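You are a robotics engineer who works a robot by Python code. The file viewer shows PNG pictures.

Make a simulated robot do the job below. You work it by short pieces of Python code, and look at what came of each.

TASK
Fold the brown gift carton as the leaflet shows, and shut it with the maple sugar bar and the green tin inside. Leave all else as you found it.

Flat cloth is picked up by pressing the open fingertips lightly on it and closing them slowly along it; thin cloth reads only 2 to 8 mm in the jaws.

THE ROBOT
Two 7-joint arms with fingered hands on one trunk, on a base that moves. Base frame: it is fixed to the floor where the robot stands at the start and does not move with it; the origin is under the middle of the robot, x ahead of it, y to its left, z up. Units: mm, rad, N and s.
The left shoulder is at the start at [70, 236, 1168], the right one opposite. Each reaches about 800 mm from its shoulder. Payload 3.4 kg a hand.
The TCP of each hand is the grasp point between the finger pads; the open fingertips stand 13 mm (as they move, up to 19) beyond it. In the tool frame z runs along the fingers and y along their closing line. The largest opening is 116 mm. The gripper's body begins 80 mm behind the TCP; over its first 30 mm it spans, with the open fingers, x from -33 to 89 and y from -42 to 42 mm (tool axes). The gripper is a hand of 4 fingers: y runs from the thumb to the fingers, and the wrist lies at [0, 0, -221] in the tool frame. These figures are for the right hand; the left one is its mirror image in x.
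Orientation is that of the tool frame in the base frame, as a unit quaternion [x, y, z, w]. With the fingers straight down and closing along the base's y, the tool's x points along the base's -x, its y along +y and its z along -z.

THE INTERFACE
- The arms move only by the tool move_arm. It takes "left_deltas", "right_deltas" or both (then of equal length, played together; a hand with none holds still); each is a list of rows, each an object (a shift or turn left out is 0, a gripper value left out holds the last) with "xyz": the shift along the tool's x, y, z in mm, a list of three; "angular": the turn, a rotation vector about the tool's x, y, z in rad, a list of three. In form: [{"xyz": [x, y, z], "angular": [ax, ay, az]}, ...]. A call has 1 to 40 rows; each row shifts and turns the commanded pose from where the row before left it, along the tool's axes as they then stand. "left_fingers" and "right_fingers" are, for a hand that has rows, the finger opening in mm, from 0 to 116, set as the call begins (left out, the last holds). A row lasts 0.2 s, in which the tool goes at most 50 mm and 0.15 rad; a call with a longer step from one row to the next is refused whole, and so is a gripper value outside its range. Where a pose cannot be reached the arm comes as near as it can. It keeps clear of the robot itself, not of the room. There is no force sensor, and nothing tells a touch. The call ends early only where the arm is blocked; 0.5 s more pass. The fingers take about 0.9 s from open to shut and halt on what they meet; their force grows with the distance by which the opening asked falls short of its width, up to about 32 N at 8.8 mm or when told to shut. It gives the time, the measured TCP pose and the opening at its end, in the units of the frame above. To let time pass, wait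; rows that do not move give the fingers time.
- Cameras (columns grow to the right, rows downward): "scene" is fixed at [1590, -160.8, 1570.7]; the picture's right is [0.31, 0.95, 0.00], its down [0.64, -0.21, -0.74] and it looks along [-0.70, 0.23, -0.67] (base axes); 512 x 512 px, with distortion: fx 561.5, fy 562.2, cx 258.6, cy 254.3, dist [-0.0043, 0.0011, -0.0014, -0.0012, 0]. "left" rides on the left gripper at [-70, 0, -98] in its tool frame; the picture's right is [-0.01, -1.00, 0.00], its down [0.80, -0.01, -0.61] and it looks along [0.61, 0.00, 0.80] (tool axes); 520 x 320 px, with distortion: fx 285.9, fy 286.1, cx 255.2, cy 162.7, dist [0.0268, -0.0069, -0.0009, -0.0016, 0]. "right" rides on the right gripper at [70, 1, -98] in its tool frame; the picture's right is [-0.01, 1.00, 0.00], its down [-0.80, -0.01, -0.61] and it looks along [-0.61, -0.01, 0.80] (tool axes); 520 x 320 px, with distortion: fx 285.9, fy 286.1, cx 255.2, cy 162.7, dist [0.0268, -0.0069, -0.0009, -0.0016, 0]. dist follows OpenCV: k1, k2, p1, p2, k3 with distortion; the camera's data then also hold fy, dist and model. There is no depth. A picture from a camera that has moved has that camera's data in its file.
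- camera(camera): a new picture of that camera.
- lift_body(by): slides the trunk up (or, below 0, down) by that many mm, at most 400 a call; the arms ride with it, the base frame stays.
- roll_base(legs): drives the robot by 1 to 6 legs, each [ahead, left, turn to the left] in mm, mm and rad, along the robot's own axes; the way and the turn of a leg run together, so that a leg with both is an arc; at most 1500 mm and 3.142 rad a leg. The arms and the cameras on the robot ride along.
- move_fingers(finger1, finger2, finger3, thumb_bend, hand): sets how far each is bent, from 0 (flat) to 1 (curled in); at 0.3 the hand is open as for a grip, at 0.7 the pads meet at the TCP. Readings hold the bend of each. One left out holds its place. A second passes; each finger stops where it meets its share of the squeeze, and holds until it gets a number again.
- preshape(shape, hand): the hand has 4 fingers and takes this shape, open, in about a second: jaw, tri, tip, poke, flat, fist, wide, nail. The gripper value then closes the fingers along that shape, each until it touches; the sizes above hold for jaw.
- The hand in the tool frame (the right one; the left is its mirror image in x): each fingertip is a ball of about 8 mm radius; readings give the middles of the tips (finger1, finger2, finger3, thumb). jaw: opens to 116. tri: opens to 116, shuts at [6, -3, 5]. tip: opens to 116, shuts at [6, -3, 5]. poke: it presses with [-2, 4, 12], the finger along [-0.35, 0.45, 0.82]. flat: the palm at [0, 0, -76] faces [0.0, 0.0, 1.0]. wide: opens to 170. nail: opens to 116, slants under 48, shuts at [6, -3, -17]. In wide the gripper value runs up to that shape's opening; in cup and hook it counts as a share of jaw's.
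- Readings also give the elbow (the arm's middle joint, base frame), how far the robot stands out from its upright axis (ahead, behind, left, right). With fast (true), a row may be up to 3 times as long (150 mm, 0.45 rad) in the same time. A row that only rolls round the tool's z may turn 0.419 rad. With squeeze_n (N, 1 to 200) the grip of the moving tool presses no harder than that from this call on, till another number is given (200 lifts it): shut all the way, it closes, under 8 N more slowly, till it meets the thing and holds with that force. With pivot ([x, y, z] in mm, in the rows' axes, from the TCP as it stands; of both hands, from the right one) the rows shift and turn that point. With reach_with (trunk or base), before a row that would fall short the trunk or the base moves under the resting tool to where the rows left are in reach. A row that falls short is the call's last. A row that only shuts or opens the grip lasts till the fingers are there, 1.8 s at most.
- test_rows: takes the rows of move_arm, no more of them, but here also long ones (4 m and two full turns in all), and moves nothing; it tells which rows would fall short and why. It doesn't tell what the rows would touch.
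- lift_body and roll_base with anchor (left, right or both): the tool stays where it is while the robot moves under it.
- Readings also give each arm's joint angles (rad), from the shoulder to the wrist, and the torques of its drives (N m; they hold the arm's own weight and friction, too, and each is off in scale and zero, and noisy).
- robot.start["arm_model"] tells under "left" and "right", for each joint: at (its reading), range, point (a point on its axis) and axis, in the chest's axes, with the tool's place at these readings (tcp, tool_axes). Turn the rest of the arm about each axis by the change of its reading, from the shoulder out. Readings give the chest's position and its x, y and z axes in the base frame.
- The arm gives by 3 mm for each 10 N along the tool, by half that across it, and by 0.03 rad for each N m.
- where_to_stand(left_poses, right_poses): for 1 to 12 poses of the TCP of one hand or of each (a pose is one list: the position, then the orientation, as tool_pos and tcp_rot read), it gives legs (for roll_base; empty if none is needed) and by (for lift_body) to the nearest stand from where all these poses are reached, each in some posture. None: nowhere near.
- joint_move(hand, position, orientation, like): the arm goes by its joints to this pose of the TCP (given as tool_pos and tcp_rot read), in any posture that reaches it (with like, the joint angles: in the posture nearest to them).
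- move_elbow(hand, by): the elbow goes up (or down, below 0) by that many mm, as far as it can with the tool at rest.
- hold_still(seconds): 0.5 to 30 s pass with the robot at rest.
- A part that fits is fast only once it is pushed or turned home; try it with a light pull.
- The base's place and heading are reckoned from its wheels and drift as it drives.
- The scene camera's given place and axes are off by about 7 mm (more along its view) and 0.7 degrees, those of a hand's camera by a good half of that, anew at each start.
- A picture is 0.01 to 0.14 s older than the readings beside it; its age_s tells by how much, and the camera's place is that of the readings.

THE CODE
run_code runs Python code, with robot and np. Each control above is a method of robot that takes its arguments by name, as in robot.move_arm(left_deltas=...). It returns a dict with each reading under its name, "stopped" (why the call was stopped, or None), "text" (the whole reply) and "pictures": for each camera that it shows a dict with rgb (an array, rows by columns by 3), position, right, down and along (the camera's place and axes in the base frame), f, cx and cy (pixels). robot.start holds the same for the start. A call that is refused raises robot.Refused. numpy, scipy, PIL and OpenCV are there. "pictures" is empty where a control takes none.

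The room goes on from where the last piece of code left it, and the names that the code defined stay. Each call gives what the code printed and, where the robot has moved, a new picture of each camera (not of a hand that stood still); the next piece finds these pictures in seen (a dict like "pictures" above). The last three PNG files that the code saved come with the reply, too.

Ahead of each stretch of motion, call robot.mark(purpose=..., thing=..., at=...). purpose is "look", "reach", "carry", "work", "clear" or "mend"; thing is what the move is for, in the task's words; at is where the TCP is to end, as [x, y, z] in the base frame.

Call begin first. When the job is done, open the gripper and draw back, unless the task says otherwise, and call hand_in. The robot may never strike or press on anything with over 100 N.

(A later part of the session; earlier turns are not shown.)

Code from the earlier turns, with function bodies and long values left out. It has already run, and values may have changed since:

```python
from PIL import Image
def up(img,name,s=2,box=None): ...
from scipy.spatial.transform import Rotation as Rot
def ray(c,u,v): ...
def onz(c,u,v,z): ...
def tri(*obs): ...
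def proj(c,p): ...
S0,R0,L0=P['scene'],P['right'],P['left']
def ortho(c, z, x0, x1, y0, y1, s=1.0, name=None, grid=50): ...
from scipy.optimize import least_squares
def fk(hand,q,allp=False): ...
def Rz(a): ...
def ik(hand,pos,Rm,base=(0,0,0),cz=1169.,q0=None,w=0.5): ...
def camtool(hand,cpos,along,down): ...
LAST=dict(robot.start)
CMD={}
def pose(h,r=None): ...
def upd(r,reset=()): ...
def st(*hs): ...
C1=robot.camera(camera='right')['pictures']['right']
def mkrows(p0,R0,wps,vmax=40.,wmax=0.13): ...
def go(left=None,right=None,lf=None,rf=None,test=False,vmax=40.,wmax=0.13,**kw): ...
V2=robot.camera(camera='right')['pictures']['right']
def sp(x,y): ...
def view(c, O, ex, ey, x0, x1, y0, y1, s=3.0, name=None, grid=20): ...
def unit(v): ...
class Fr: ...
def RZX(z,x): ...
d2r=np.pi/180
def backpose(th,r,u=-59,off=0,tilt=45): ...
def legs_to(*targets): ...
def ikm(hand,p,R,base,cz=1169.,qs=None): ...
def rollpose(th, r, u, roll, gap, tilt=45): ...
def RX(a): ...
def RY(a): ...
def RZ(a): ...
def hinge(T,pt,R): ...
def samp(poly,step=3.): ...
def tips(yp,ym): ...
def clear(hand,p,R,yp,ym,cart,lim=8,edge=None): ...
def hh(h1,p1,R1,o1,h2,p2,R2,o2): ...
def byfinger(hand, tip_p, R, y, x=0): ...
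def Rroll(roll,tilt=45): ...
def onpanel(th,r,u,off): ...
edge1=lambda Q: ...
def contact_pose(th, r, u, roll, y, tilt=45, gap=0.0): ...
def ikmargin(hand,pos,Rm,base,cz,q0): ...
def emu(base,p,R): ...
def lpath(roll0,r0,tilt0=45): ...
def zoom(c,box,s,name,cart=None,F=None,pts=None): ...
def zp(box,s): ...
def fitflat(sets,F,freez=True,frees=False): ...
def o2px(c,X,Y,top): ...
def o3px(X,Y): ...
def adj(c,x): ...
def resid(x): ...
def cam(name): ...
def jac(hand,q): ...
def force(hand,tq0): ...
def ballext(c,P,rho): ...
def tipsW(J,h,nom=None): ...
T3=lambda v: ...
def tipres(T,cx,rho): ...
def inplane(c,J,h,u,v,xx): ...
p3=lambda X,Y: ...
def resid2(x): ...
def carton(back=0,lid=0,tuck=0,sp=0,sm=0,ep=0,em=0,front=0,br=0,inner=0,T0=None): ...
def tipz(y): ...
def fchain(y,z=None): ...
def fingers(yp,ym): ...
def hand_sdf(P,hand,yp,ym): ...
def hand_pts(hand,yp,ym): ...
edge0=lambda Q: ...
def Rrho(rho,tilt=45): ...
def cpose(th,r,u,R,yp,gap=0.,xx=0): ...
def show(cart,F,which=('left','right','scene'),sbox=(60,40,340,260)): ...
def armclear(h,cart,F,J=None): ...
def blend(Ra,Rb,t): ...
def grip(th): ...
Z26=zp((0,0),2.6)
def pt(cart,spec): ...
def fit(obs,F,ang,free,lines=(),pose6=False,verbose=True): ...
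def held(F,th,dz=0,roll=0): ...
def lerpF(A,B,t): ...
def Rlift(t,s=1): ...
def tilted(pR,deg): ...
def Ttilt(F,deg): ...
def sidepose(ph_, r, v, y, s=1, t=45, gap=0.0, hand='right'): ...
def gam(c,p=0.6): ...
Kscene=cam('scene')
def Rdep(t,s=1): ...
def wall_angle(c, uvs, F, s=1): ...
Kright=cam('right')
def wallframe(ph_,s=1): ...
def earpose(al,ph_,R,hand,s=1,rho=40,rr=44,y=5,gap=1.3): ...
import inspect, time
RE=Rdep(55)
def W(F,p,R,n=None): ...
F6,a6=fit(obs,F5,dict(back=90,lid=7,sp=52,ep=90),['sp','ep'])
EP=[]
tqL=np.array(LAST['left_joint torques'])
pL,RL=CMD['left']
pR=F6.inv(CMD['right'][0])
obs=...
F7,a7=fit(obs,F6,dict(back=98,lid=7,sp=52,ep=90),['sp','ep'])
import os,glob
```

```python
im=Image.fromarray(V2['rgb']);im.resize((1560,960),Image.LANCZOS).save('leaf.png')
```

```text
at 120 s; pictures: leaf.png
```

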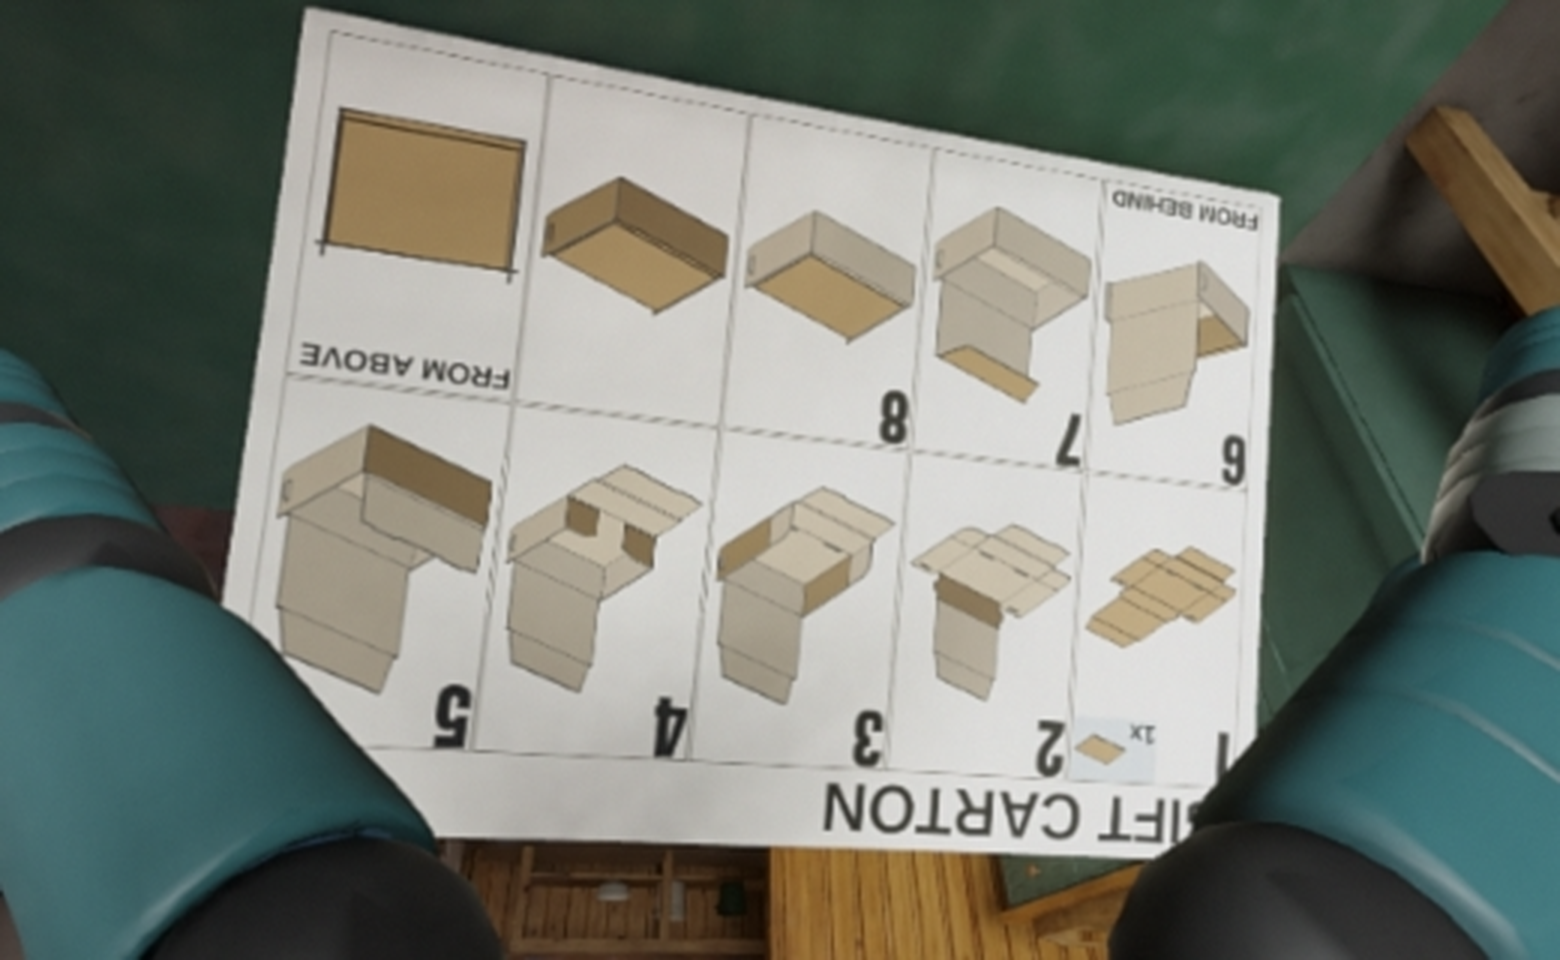

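View /workdir/runs/start0/z1.png

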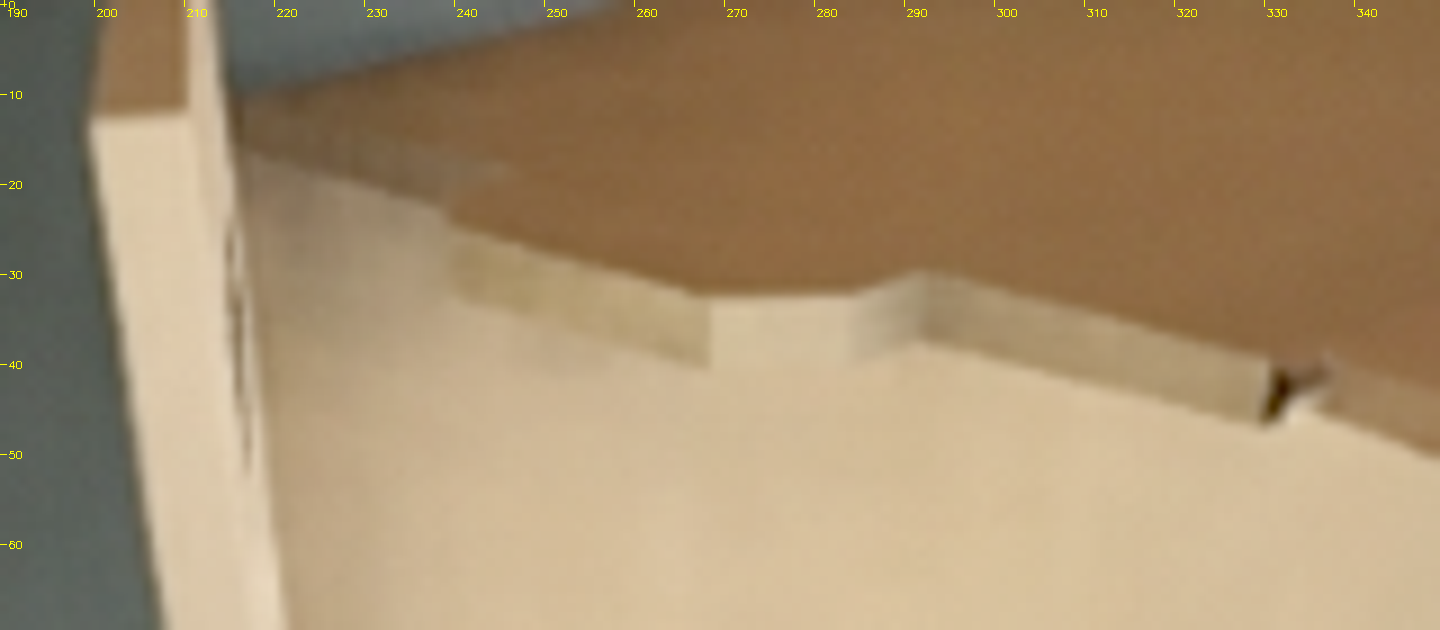

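View /workdir/runs/start0/z2.png

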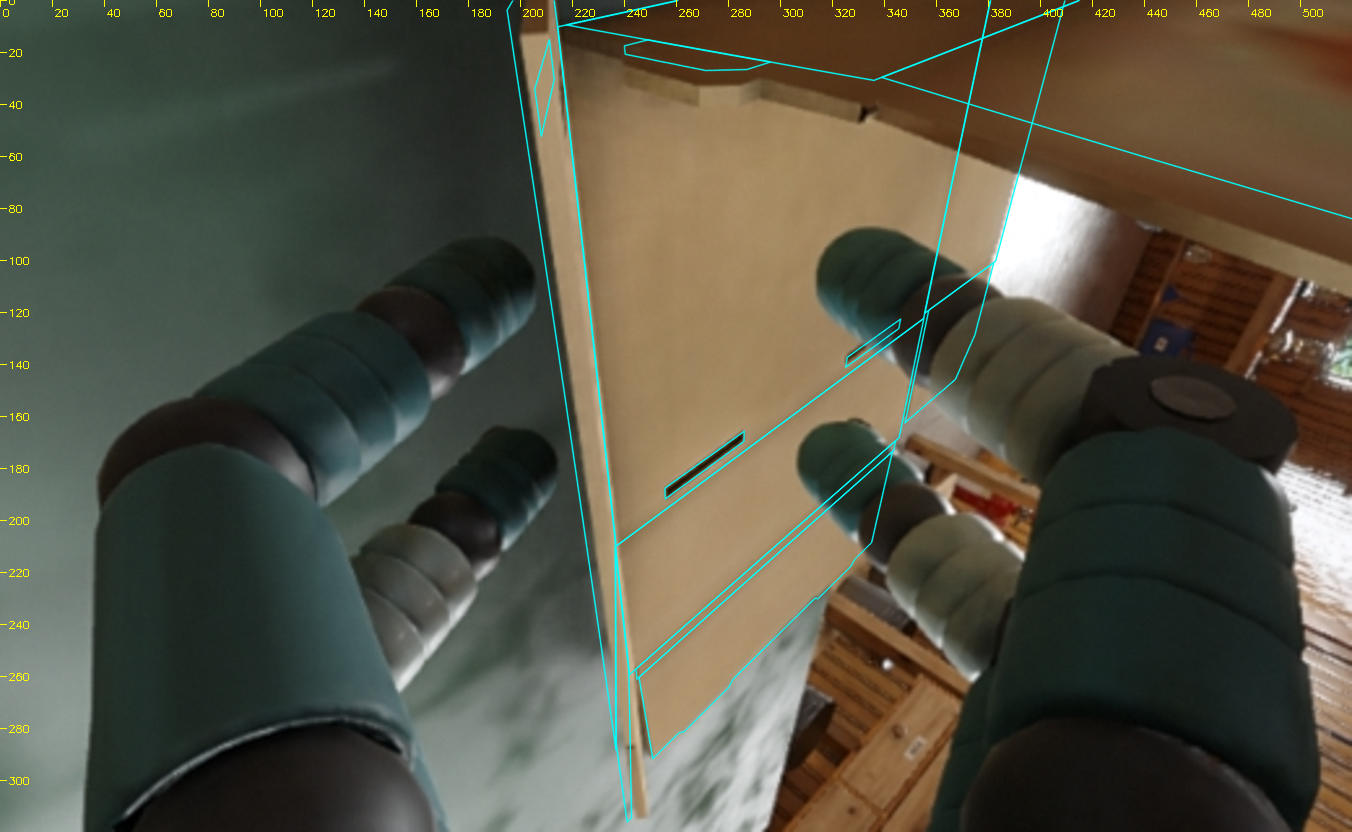

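View /workdir/runs/start0/o1.png

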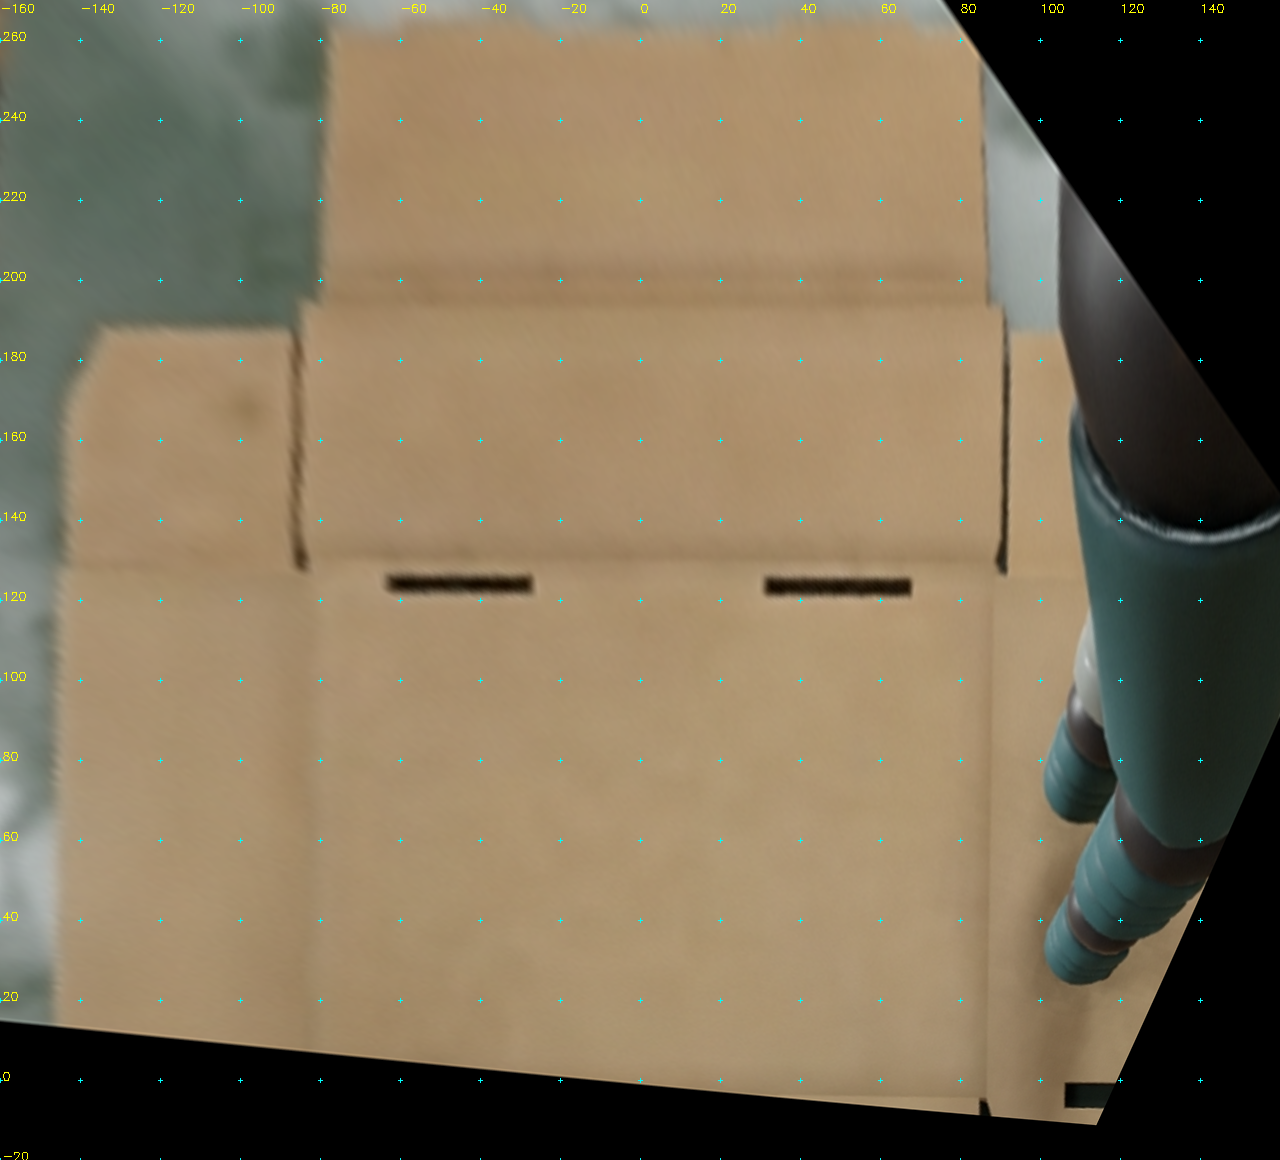

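```python
EQ=[]
for al,ph,ro in [(108,54,14),(120,50,21),(132,47,28),(142,45,35),(155,45,42),(168,45,49)]:
    R=RE@RZ(-ro);p,R,off=earpose(al,ph,R,'right',rho=45,rr=40);EQ.append((p,R))
    print(al,ph,p.round(1),off,clear('right',p,R,5,5,carton(back=100,lid=7,sp=ph,ep=al),6))
go(right=[W(F7,p,R,1) for p,R in EQ[:4]],test=True)
def rotabout(pR,c,rv):
    M=Rot.from_rotvec(rv).as_matrix();return M@(pR[0]-c)+c,M@pR[1]
Lr=rotabout(CMD['left'],F7.p(np.array([-86,0,-2.5])),F7.R[:,1]*2.2*d2r);print(Lr[0]-CMD['left'][0])
for z in (200,300,400): print(z,[onz(Kscene,*uv,z).round(0) for uv in [(75,342),(128,432),(22,440),(3,385)]])
print(LAST['stands out'])
```

```text
108 54 [ 70.3 146.5  65.5] 11.5 ['f+a/earp 3.8', 'f-a/earp 0.9']
120 50 [ 73.6 137.1  66.9] 12.5 ['f+a/earp 5.3', 'f-a/earp 1.1']
132 47 [ 77.2 127.3  66.4] 13.0 ['f-a/earp 1.0']
142 45 [ 80.6 119.1  64.6] 13.0 ['f-a/earp 1.0']
155 45 [ 83.2 110.5  61.6] 14.5 ['f-a/earp 0.9']
168 45 [ 86.6 102.9  57.8] 16.5 ['f-a/sidep 5.8', 'f-a/earp 1.1']
4 rows: every row is in reach
right fingertips at the last pose, as now bent (base frame): [[602.0, 0.0, 920.0], [581.0, 28.0, 938.0], [588.0, 34.0, 934.0], [608.0, 6.0, 917.0]]
[ 1.513  0.055 -0.941]
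200 [array([ 383., -361.,  200.]), array([ 738., -251.,  200.]), array([ 676., -521.,  200.]), array([ 480., -570.,  200.])]
300 [array([ 471., -347.,  300.]), array([ 801., -244.,  300.]), array([ 743., -494.,  300.]), array([ 561., -540.,  300.])]
400 [array([ 560., -333.,  400.]), array([ 863., -238.,  400.]), array([ 810., -468.,  400.]), array([ 643., -511.,  400.])]
[575.0, 263.0, 460.0, 476.0]
at 120 s; pictures: scene
```

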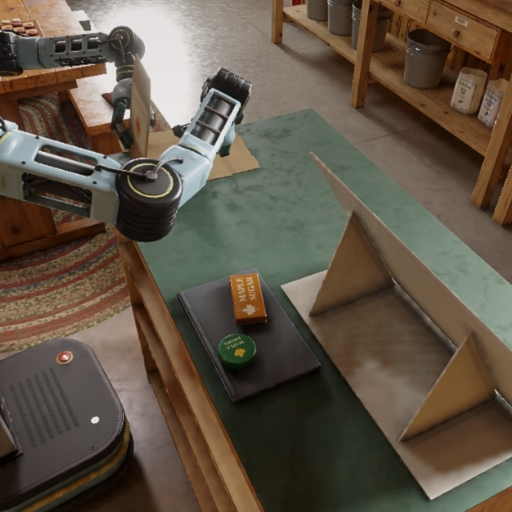

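```python
robot.mark(purpose='work',thing='right ear of the carton',at=[float(x) for x in F7.p(EQ[2][0])])
cur=CMD['right']
go(left=[(Lr[0]+[0,0,-1.5],Lr[1],1)],right=[(cur[0],cur[1],1)]+[W(F7,p,R,1) for p,R in EQ[:3]])
st();print(force('left',tqL),LAST['right_fingertips'])
show(carton(back=100,lid=7,sp=47,ep=132),F7,('right','left'))
```

```text
Traceback (most recent call last):
  File "code87", line 3, in <module>
    go(left=[(Lr[0]+[0,0,-1.5],Lr[1],1)],right=[(cur[0],cur[1],1)]+[W(F7,p,R,1) for p,R in EQ[:3]])
    ~~^^^^^^^^^^^^^^^^^^^^^^^^^^^^^^^^^^^^^^^^^^^^^^^^^^^^^^^^^^^^^^^^^^^^^^^^^^^^^^^^^^^^^^^^^^^^^
  File "code8", line 27, in go
    r=upd(robot.move_arm(**args,**kw))
          ~~~~~~~~~~~~~~^^^^^^^^^^^^^
Refused: row 2 steps farther than a row can; nothing moved
at 120 s; pictures: scene
```

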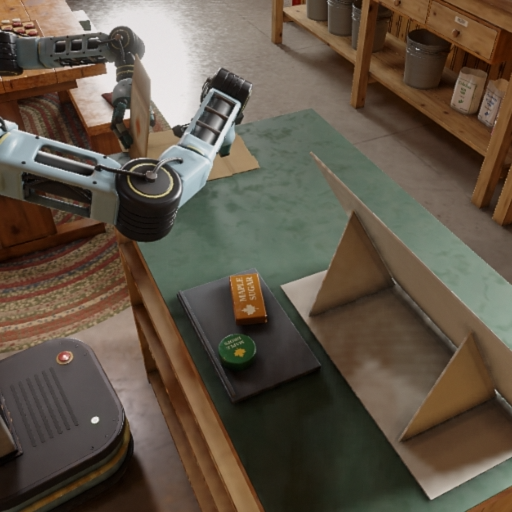

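```python
go(left=[(Lr[0]+[0,0,-1.5],Lr[1],1)],right=[W(F7,p,R) for p,R in EQ[:3]])
st();print(force('left',tqL),LAST['right_fingertips'])
show(carton(back=100,lid=7,sp=47,ep=132),F7,('right','left'))
```

```text
left pos [461.5 -88.3 901.6] err [ 0.962 -1.894  2.652] rot err [-0.003 -0.002 -0.004] w 0.3 
   q [0.845, 0.639, -0.92, 1.616, -1.407, 1.482, 0.764] tq [8.26, 2.48, 2.84, 2.64, -0.49, 0.01, 0.15]
right pos [594.4  26.2 930.3] err [-0.149  0.519 -0.087] rot err [-0.002  0.002  0.001] w 0.0 
   q [1.082, 0.855, -1.134, 1.751, -1.543, 1.155, 2.056] tq [11.41, 2.12, 5.89, 2.02, 0.42, -0.33, -0.08]
base [625.6, -491.0, 1.826] chest [623.7, -490.9, 1170.6] t 121.5
[0.157 1.234 7.899] [[19.5, 4.5, 5.5], [-19.0, 10.4, 2.0], [-18.9, 0.5, 1.1], [18.3, -4.1, 4.2]]
at 121 s; pictures: scene, right, zright.png, zleft.png
```

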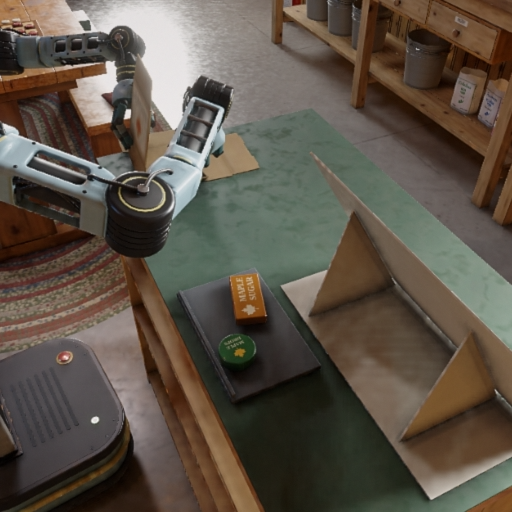

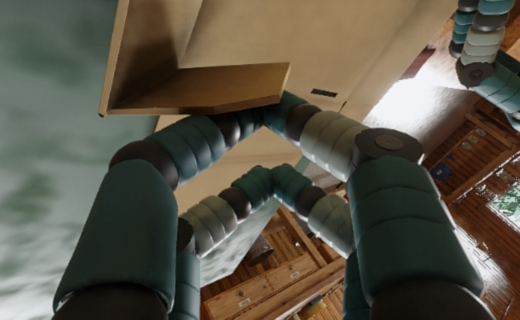

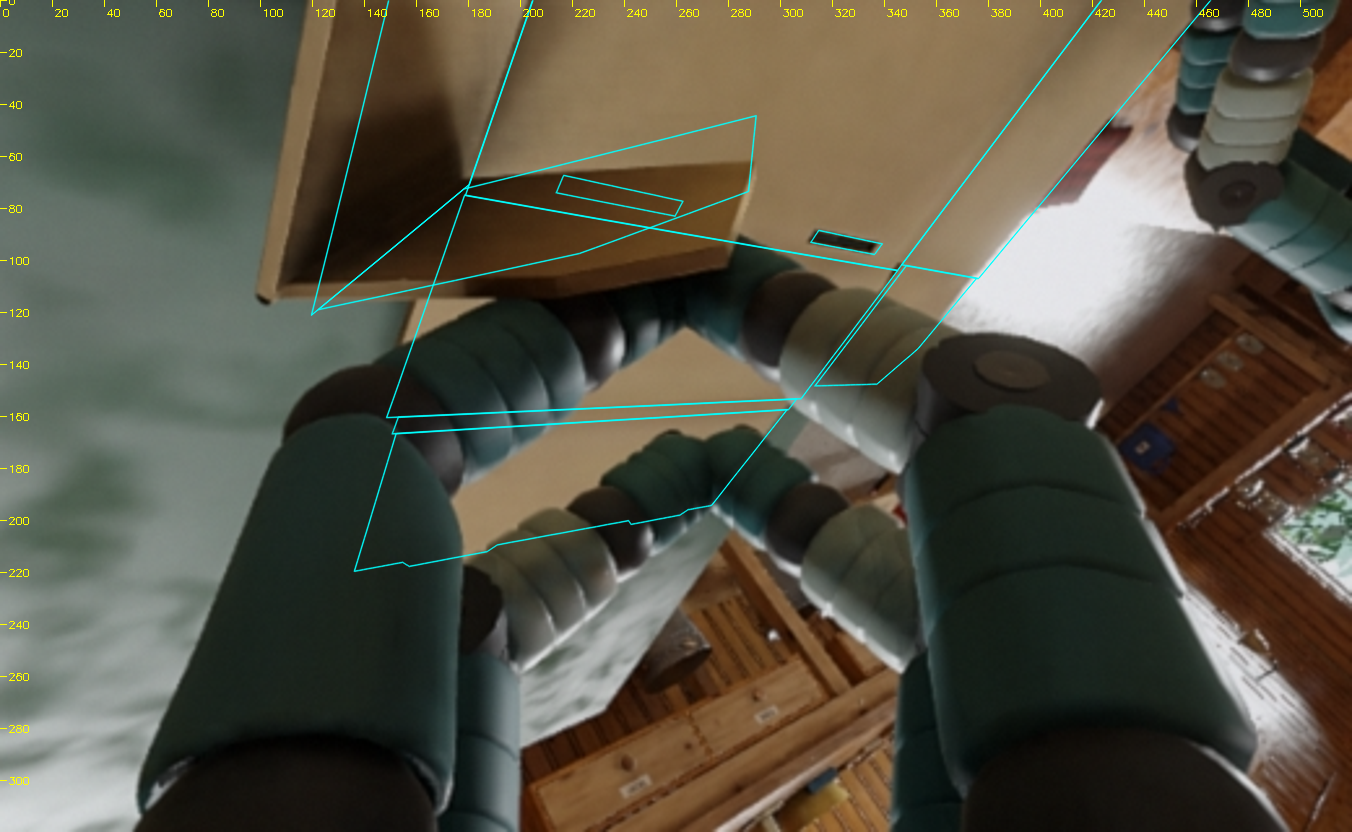

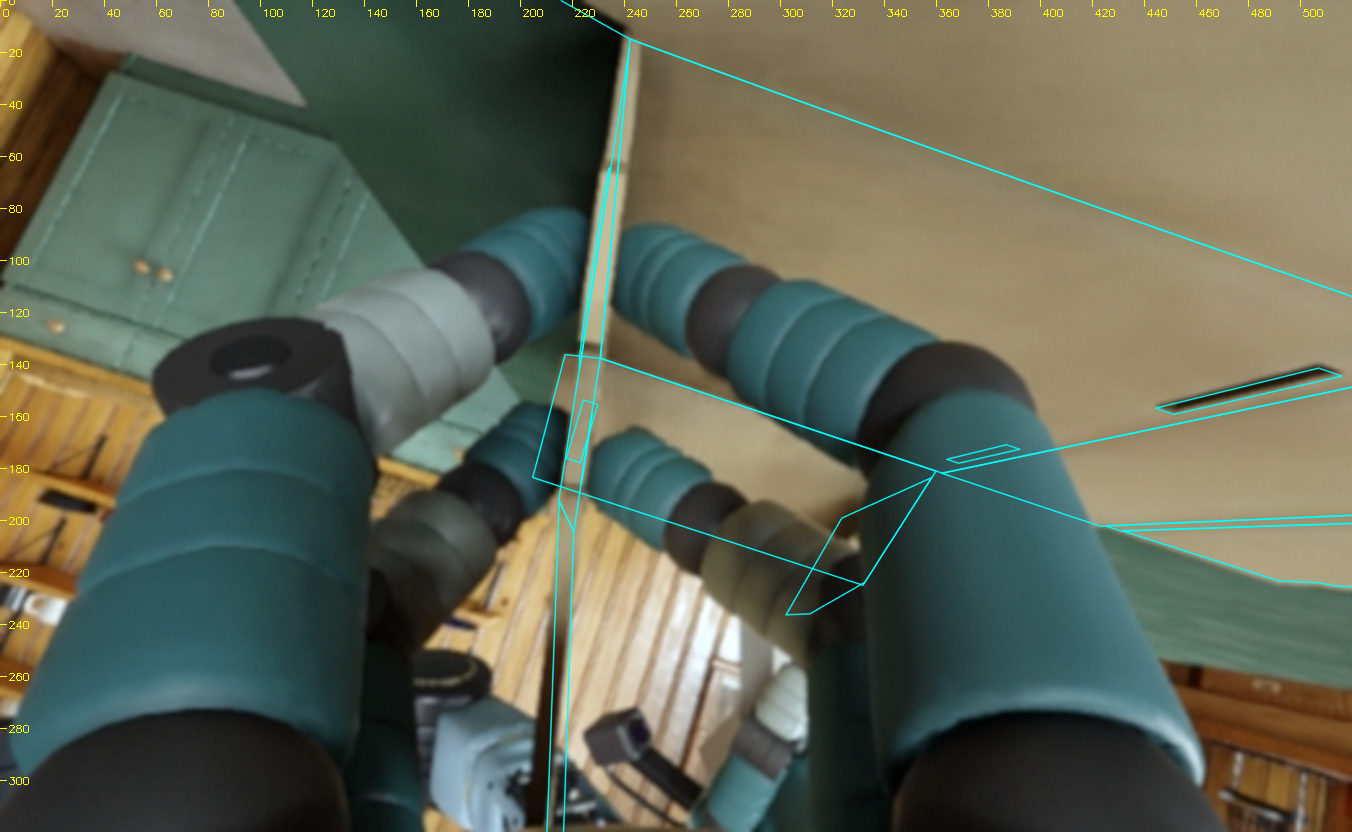

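```python
def fitang(obs,F,ang,free):
    def f(x):
        a=dict(ang);a.update(zip(free,x));c=carton(**a)
        return np.concatenate([proj(k,F.p(pt(c,sp_)))[0]-np.array(uv) for k,sp_,uv in obs])
    r=least_squares(f,[ang.get(k,0) for k in free],loss='soft_l1',f_scale=2.);print(dict(zip(free,r.x.round(1))),r.fun.round(1));a=dict(ang);a.update(zip(free,r.x));return a
fitang([(Kright,('earp',2),Z26(548,279)),(Kright,('earp',3),Z26(728,250)),(Kright,('earp',4),Z26(750,162)),(Kright,('earp',1),Z26(278,284))],F7,dict(sp=40,ep=120),['sp','ep'])
R=RE@RZ(-33);p,R,off=earpose(134,38,R,'right',rho=45,rr=40);print(p,clear('right',p,R,5,5,carton(back=100,lid=7,sp=38,ep=134),6))
go(right=[W(F7,p,R)])
show(carton(back=100,lid=7,sp=38,ep=134),F7,('right',))
```

```text
{'sp': np.float64(42.0), 'ep': np.float64(124.0)} [-0.7  0.5 -1.2 -1.4  3.3  1.7  1.   2.4]
[ 86.932 122.869  64.821] ['f+a/earp 2.8', 'f-a/earp 1.0']
at 122 s; pictures: scene, right, zright.png
```

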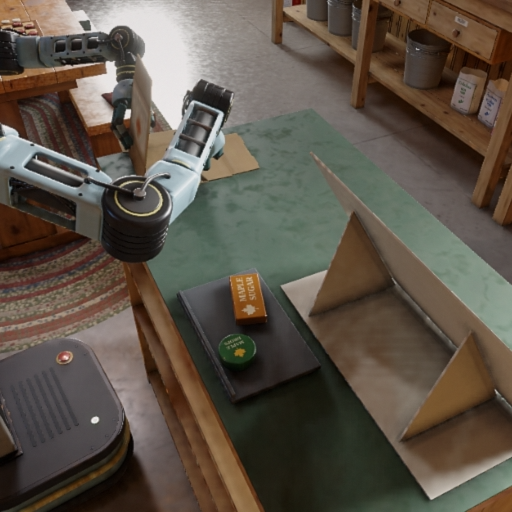

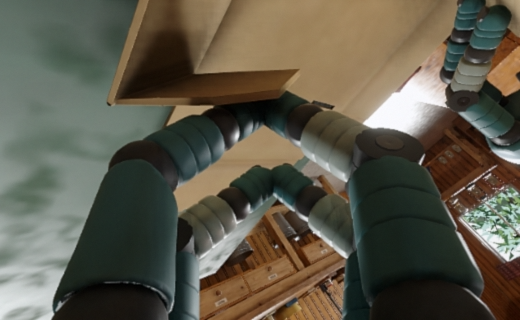

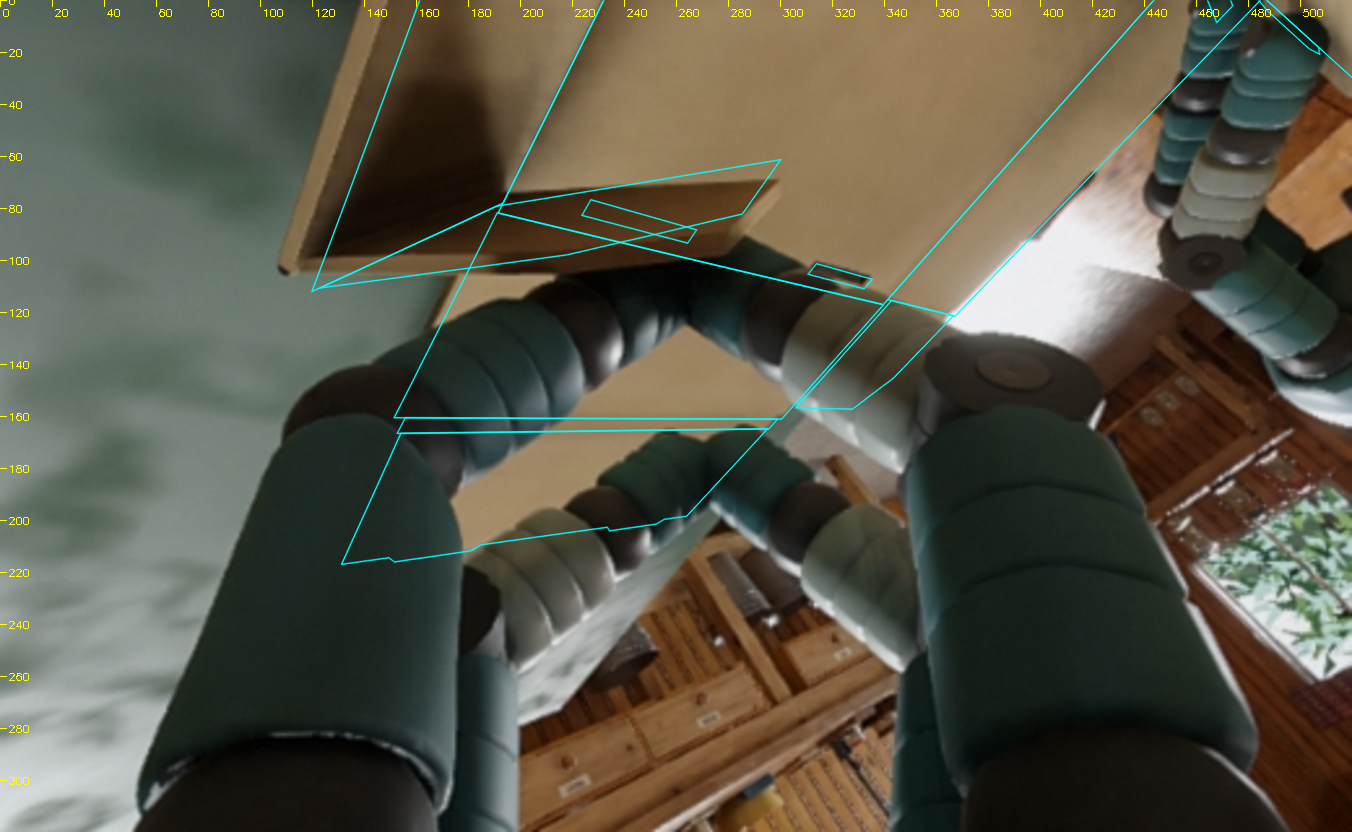

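```python
fitang([(Kright,('earp',2),Z26(545,256)),(Kright,('earp',3),Z26(728,232)),(Kright,('earp',4),Z26(777,180)),(Kright,('earp',1),Z26(300,257))],F7,dict(sp=35,ep=128),['sp','ep'])
robot.mark(purpose='clear',thing='right ear of the carton',at=[float(x) for x in F7.p(np.array([68,176,66]))])
go(right=[W(F7,(72,140,68),RE@RZ(-22)),W(F7,(68,176,66),RE@RZ(-10))])
show(carton(back=100,lid=7,sp=50,ep=88),F7,('right',))
```

```text
{'sp': np.float64(34.9), 'ep': np.float64(130.7)} [-0.4  1.  -1.3 -0.4  0.9 -0.1 -0.3  6.3]
at 124 s; pictures: scene, right, zright.png
```

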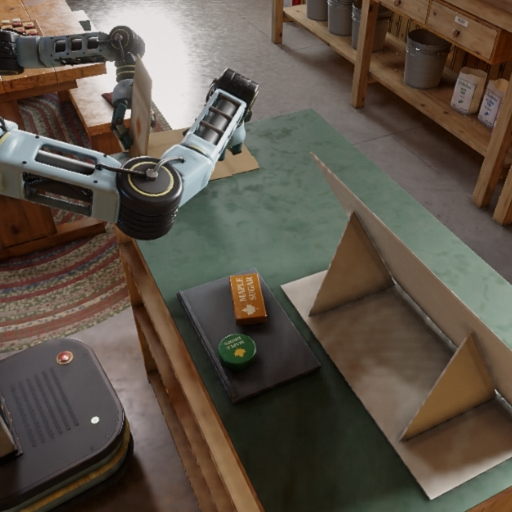

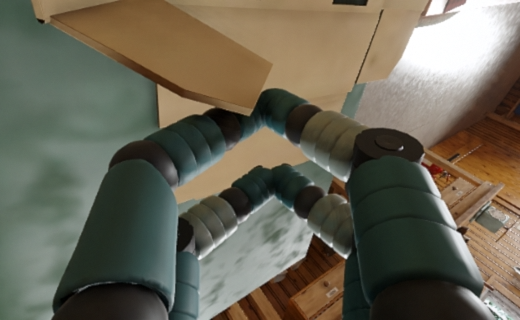

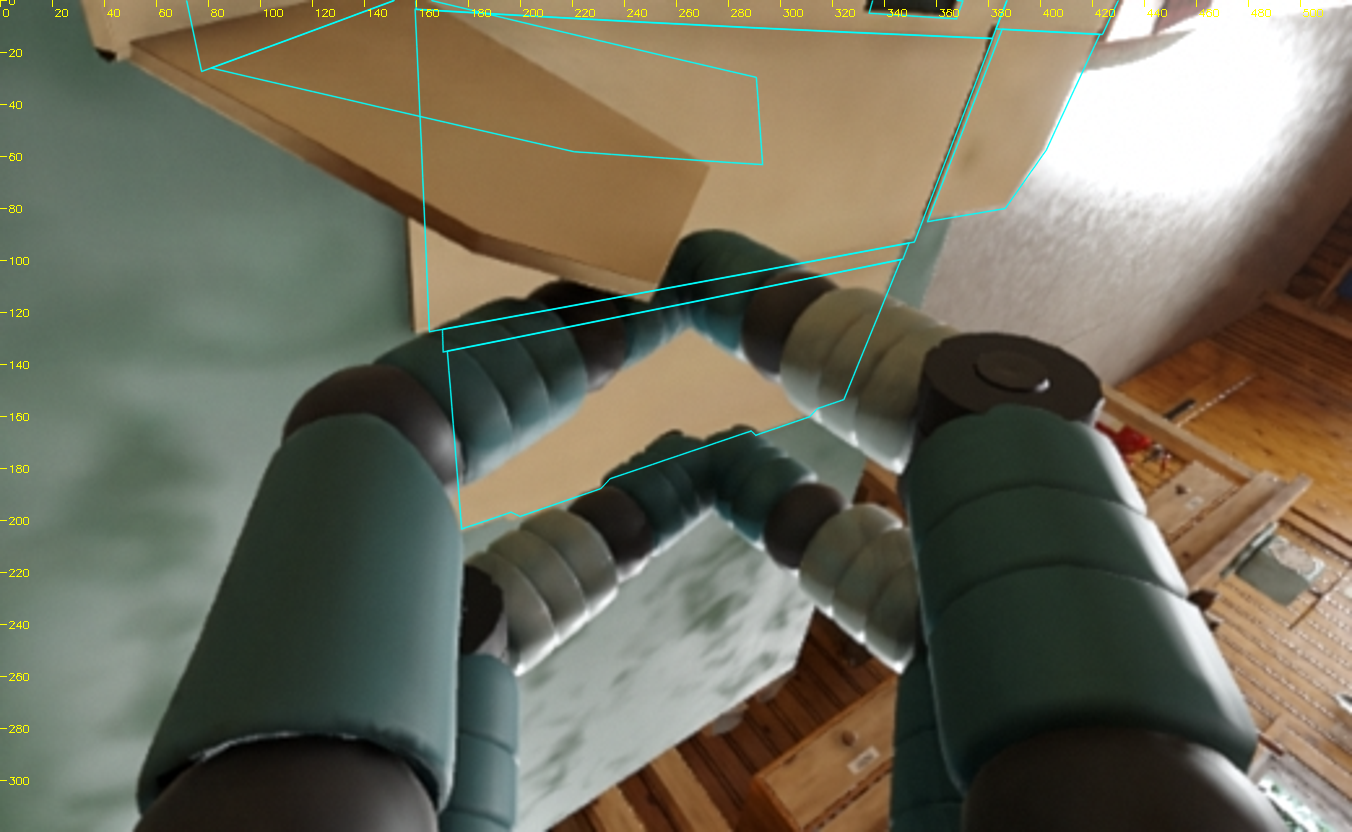

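```python
a=fitang([(Kright,('earp',2),Z26(482,234)),(Kright,('earp',3),Z26(657,287)),(Kright,('earp',4),Z26(709,168)),(Kright,('earp',1),Z26(131,44))],F7,dict(sp=45,ep=75),['sp','ep'])
p,R=pose('right');print(clear('right',F7.inv(p),F7.R.T@R,5,5,carton(**a),12))
zoom(Kright,(140,40,340,160),7,'z1.png')
```

```text
{'sp': np.float64(42.3), 'ep': np.float64(73.5)} [-4.5 -0.4  1.  -0.1  3.6  2.2  1.2  2.6]
['f+a/earp 0.5', 'f-a/earp 3.7']
at 124 s; pictures: z1.png
```

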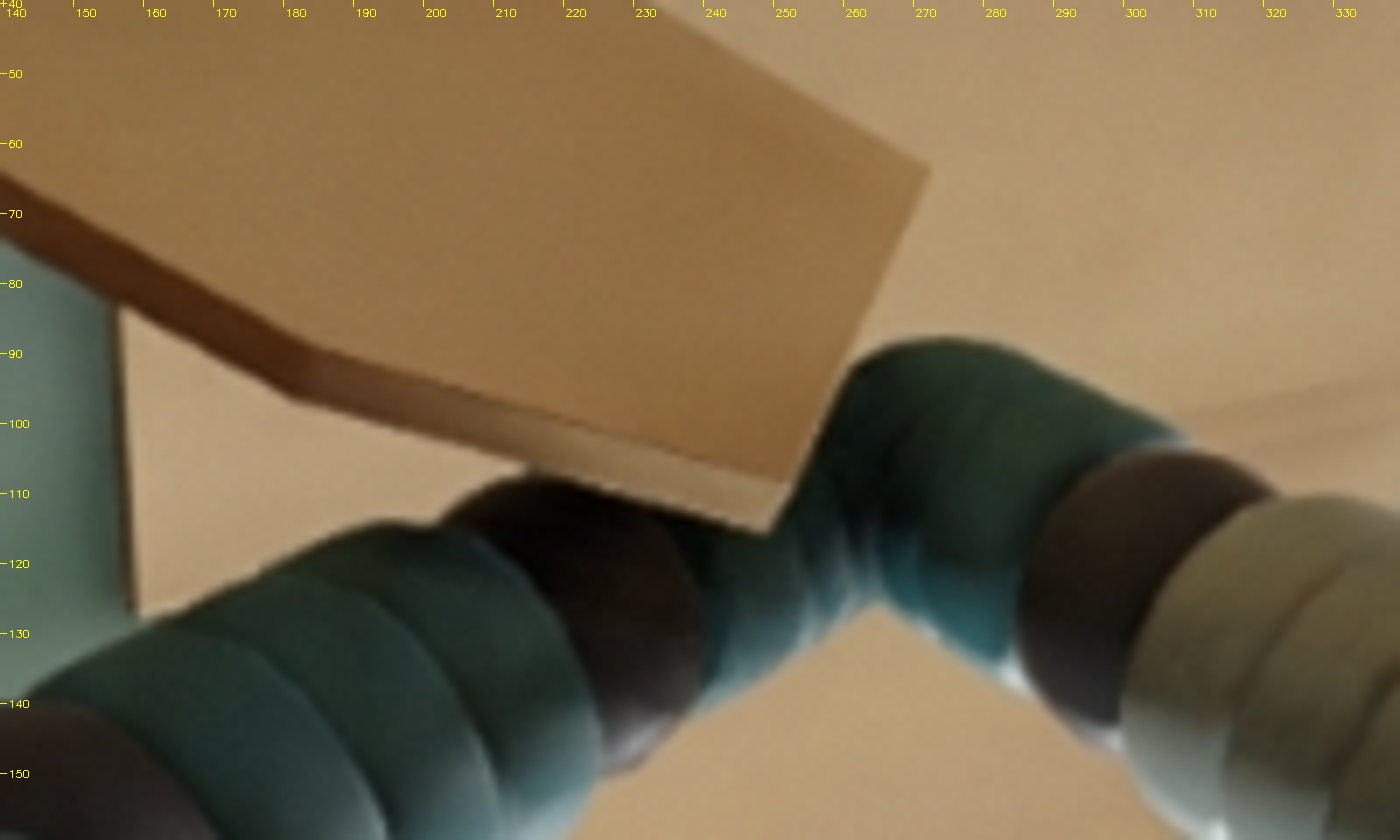

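```python
Ks=cam('scene');zoom(Ks,(165,255,335,415),8,'z1.png')
B=np.array([[1010,0,880.]])
for k in ['R0','L0','C1','LL','V1','V2','L2','C2','C3','C4','C5','C6','C7']:
    c=globals()[k];d=B[0]-c['position'];print(k,(d@c['along']).round(0),proj(c,B).round(0),proj(c,np.array([[890,0,870.]])).round(0))
```

```text
R0 535.0 [[355. 330.]] [[368. 291.]]
L0 -97.0 [[  8523. -16686.]] [[ 41404873. -71075920.]]
C1 535.0 [[196. 332.]] [[188. 292.]]
LL 151.0 [[-24420.   5995.]] [[-1259.   379.]]
V1 551.0 [[151. 158.]] [[ 82. 141.]]
V2 551.0 [[151. 159.]] [[ 82. 141.]]
L2 -60.0 [[ 18110. -94278.]] [[-1557211.  8009558.]]
C2 -107.0 [[655. 239.]] [[-324927. -118502.]]
C3 -129.0 [[864. 213.]] [[-1024.  -184.]]
C4 -137.0 [[799. 179.]] [[776. 277.]]
C5 -135.0 [[820. 181.]] [[555. 226.]]
C6 -71.0 [[-349.  357.]] [[ 90438954. -30140350.]]
C7 -113.0 [[ -2. 653.]] [[ 25715. -41359.]]
at 124 s; pictures: z1.png
```

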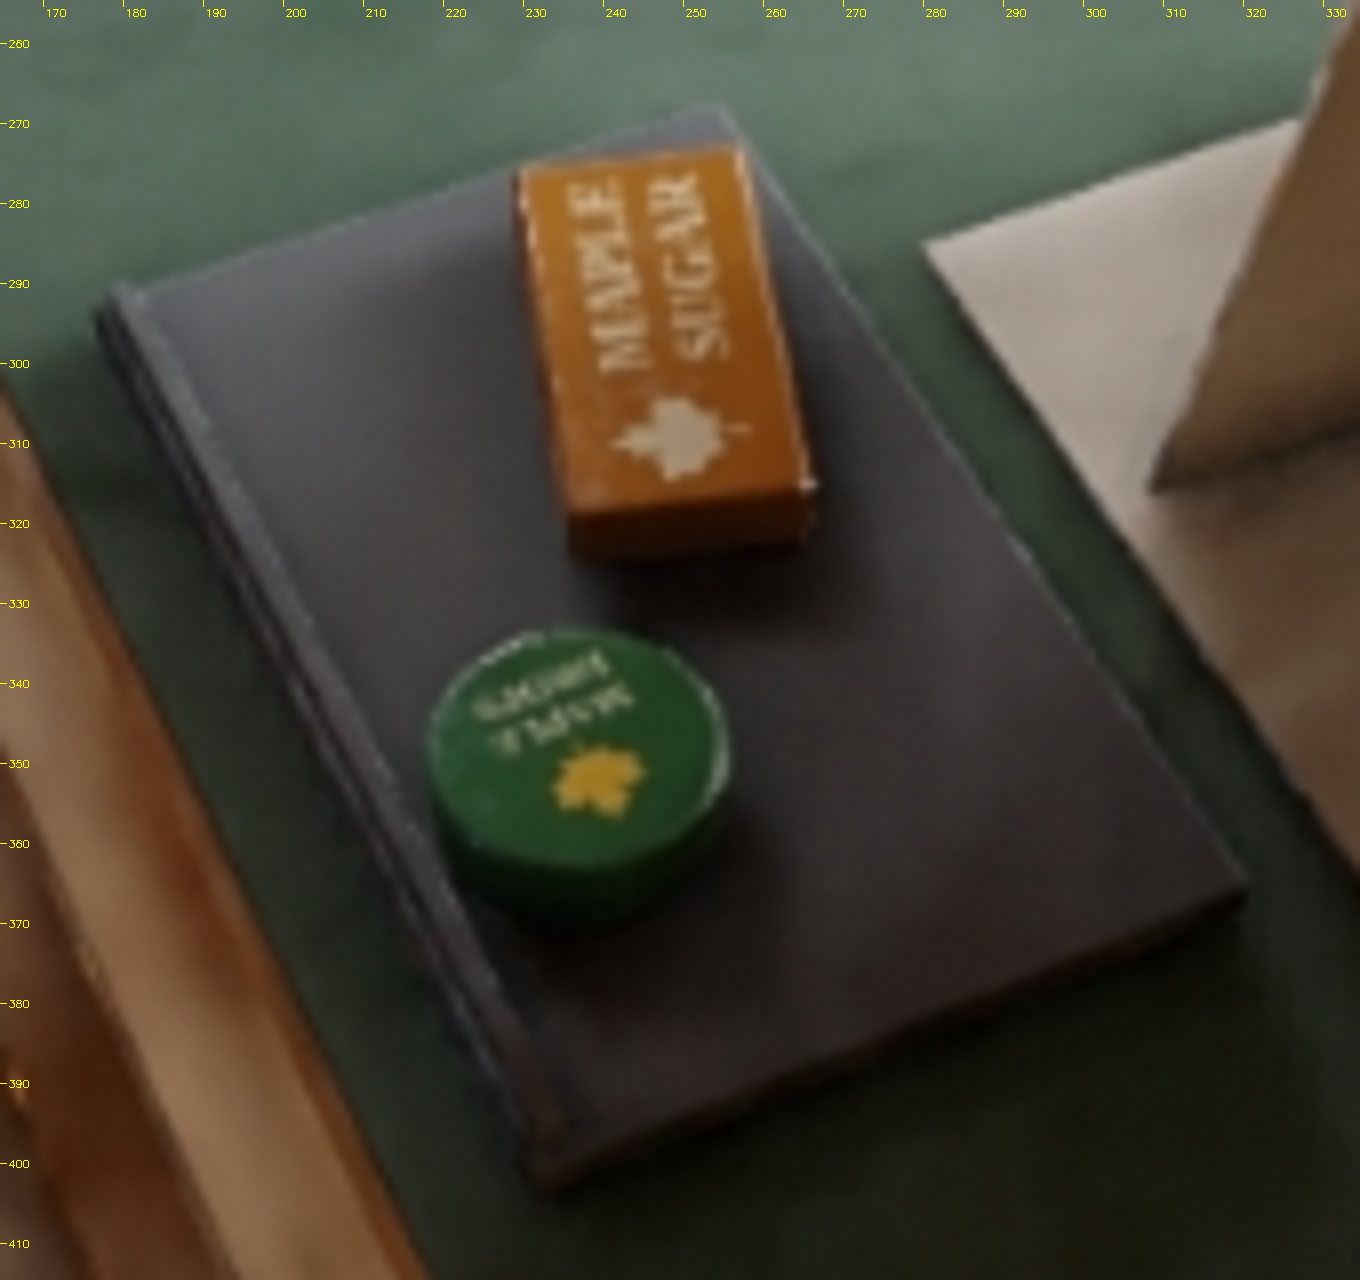

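```python
zoom(gam(R0),(280,240,460,320),8,'z1.png');zoom(gam(C1),(110,240,290,320),8,'z2.png');zoom(gam(V2),(50,90,230,220),8,'z3.png')
```

```text
at 124 s; pictures: z1.png, z2.png, z3.png
```

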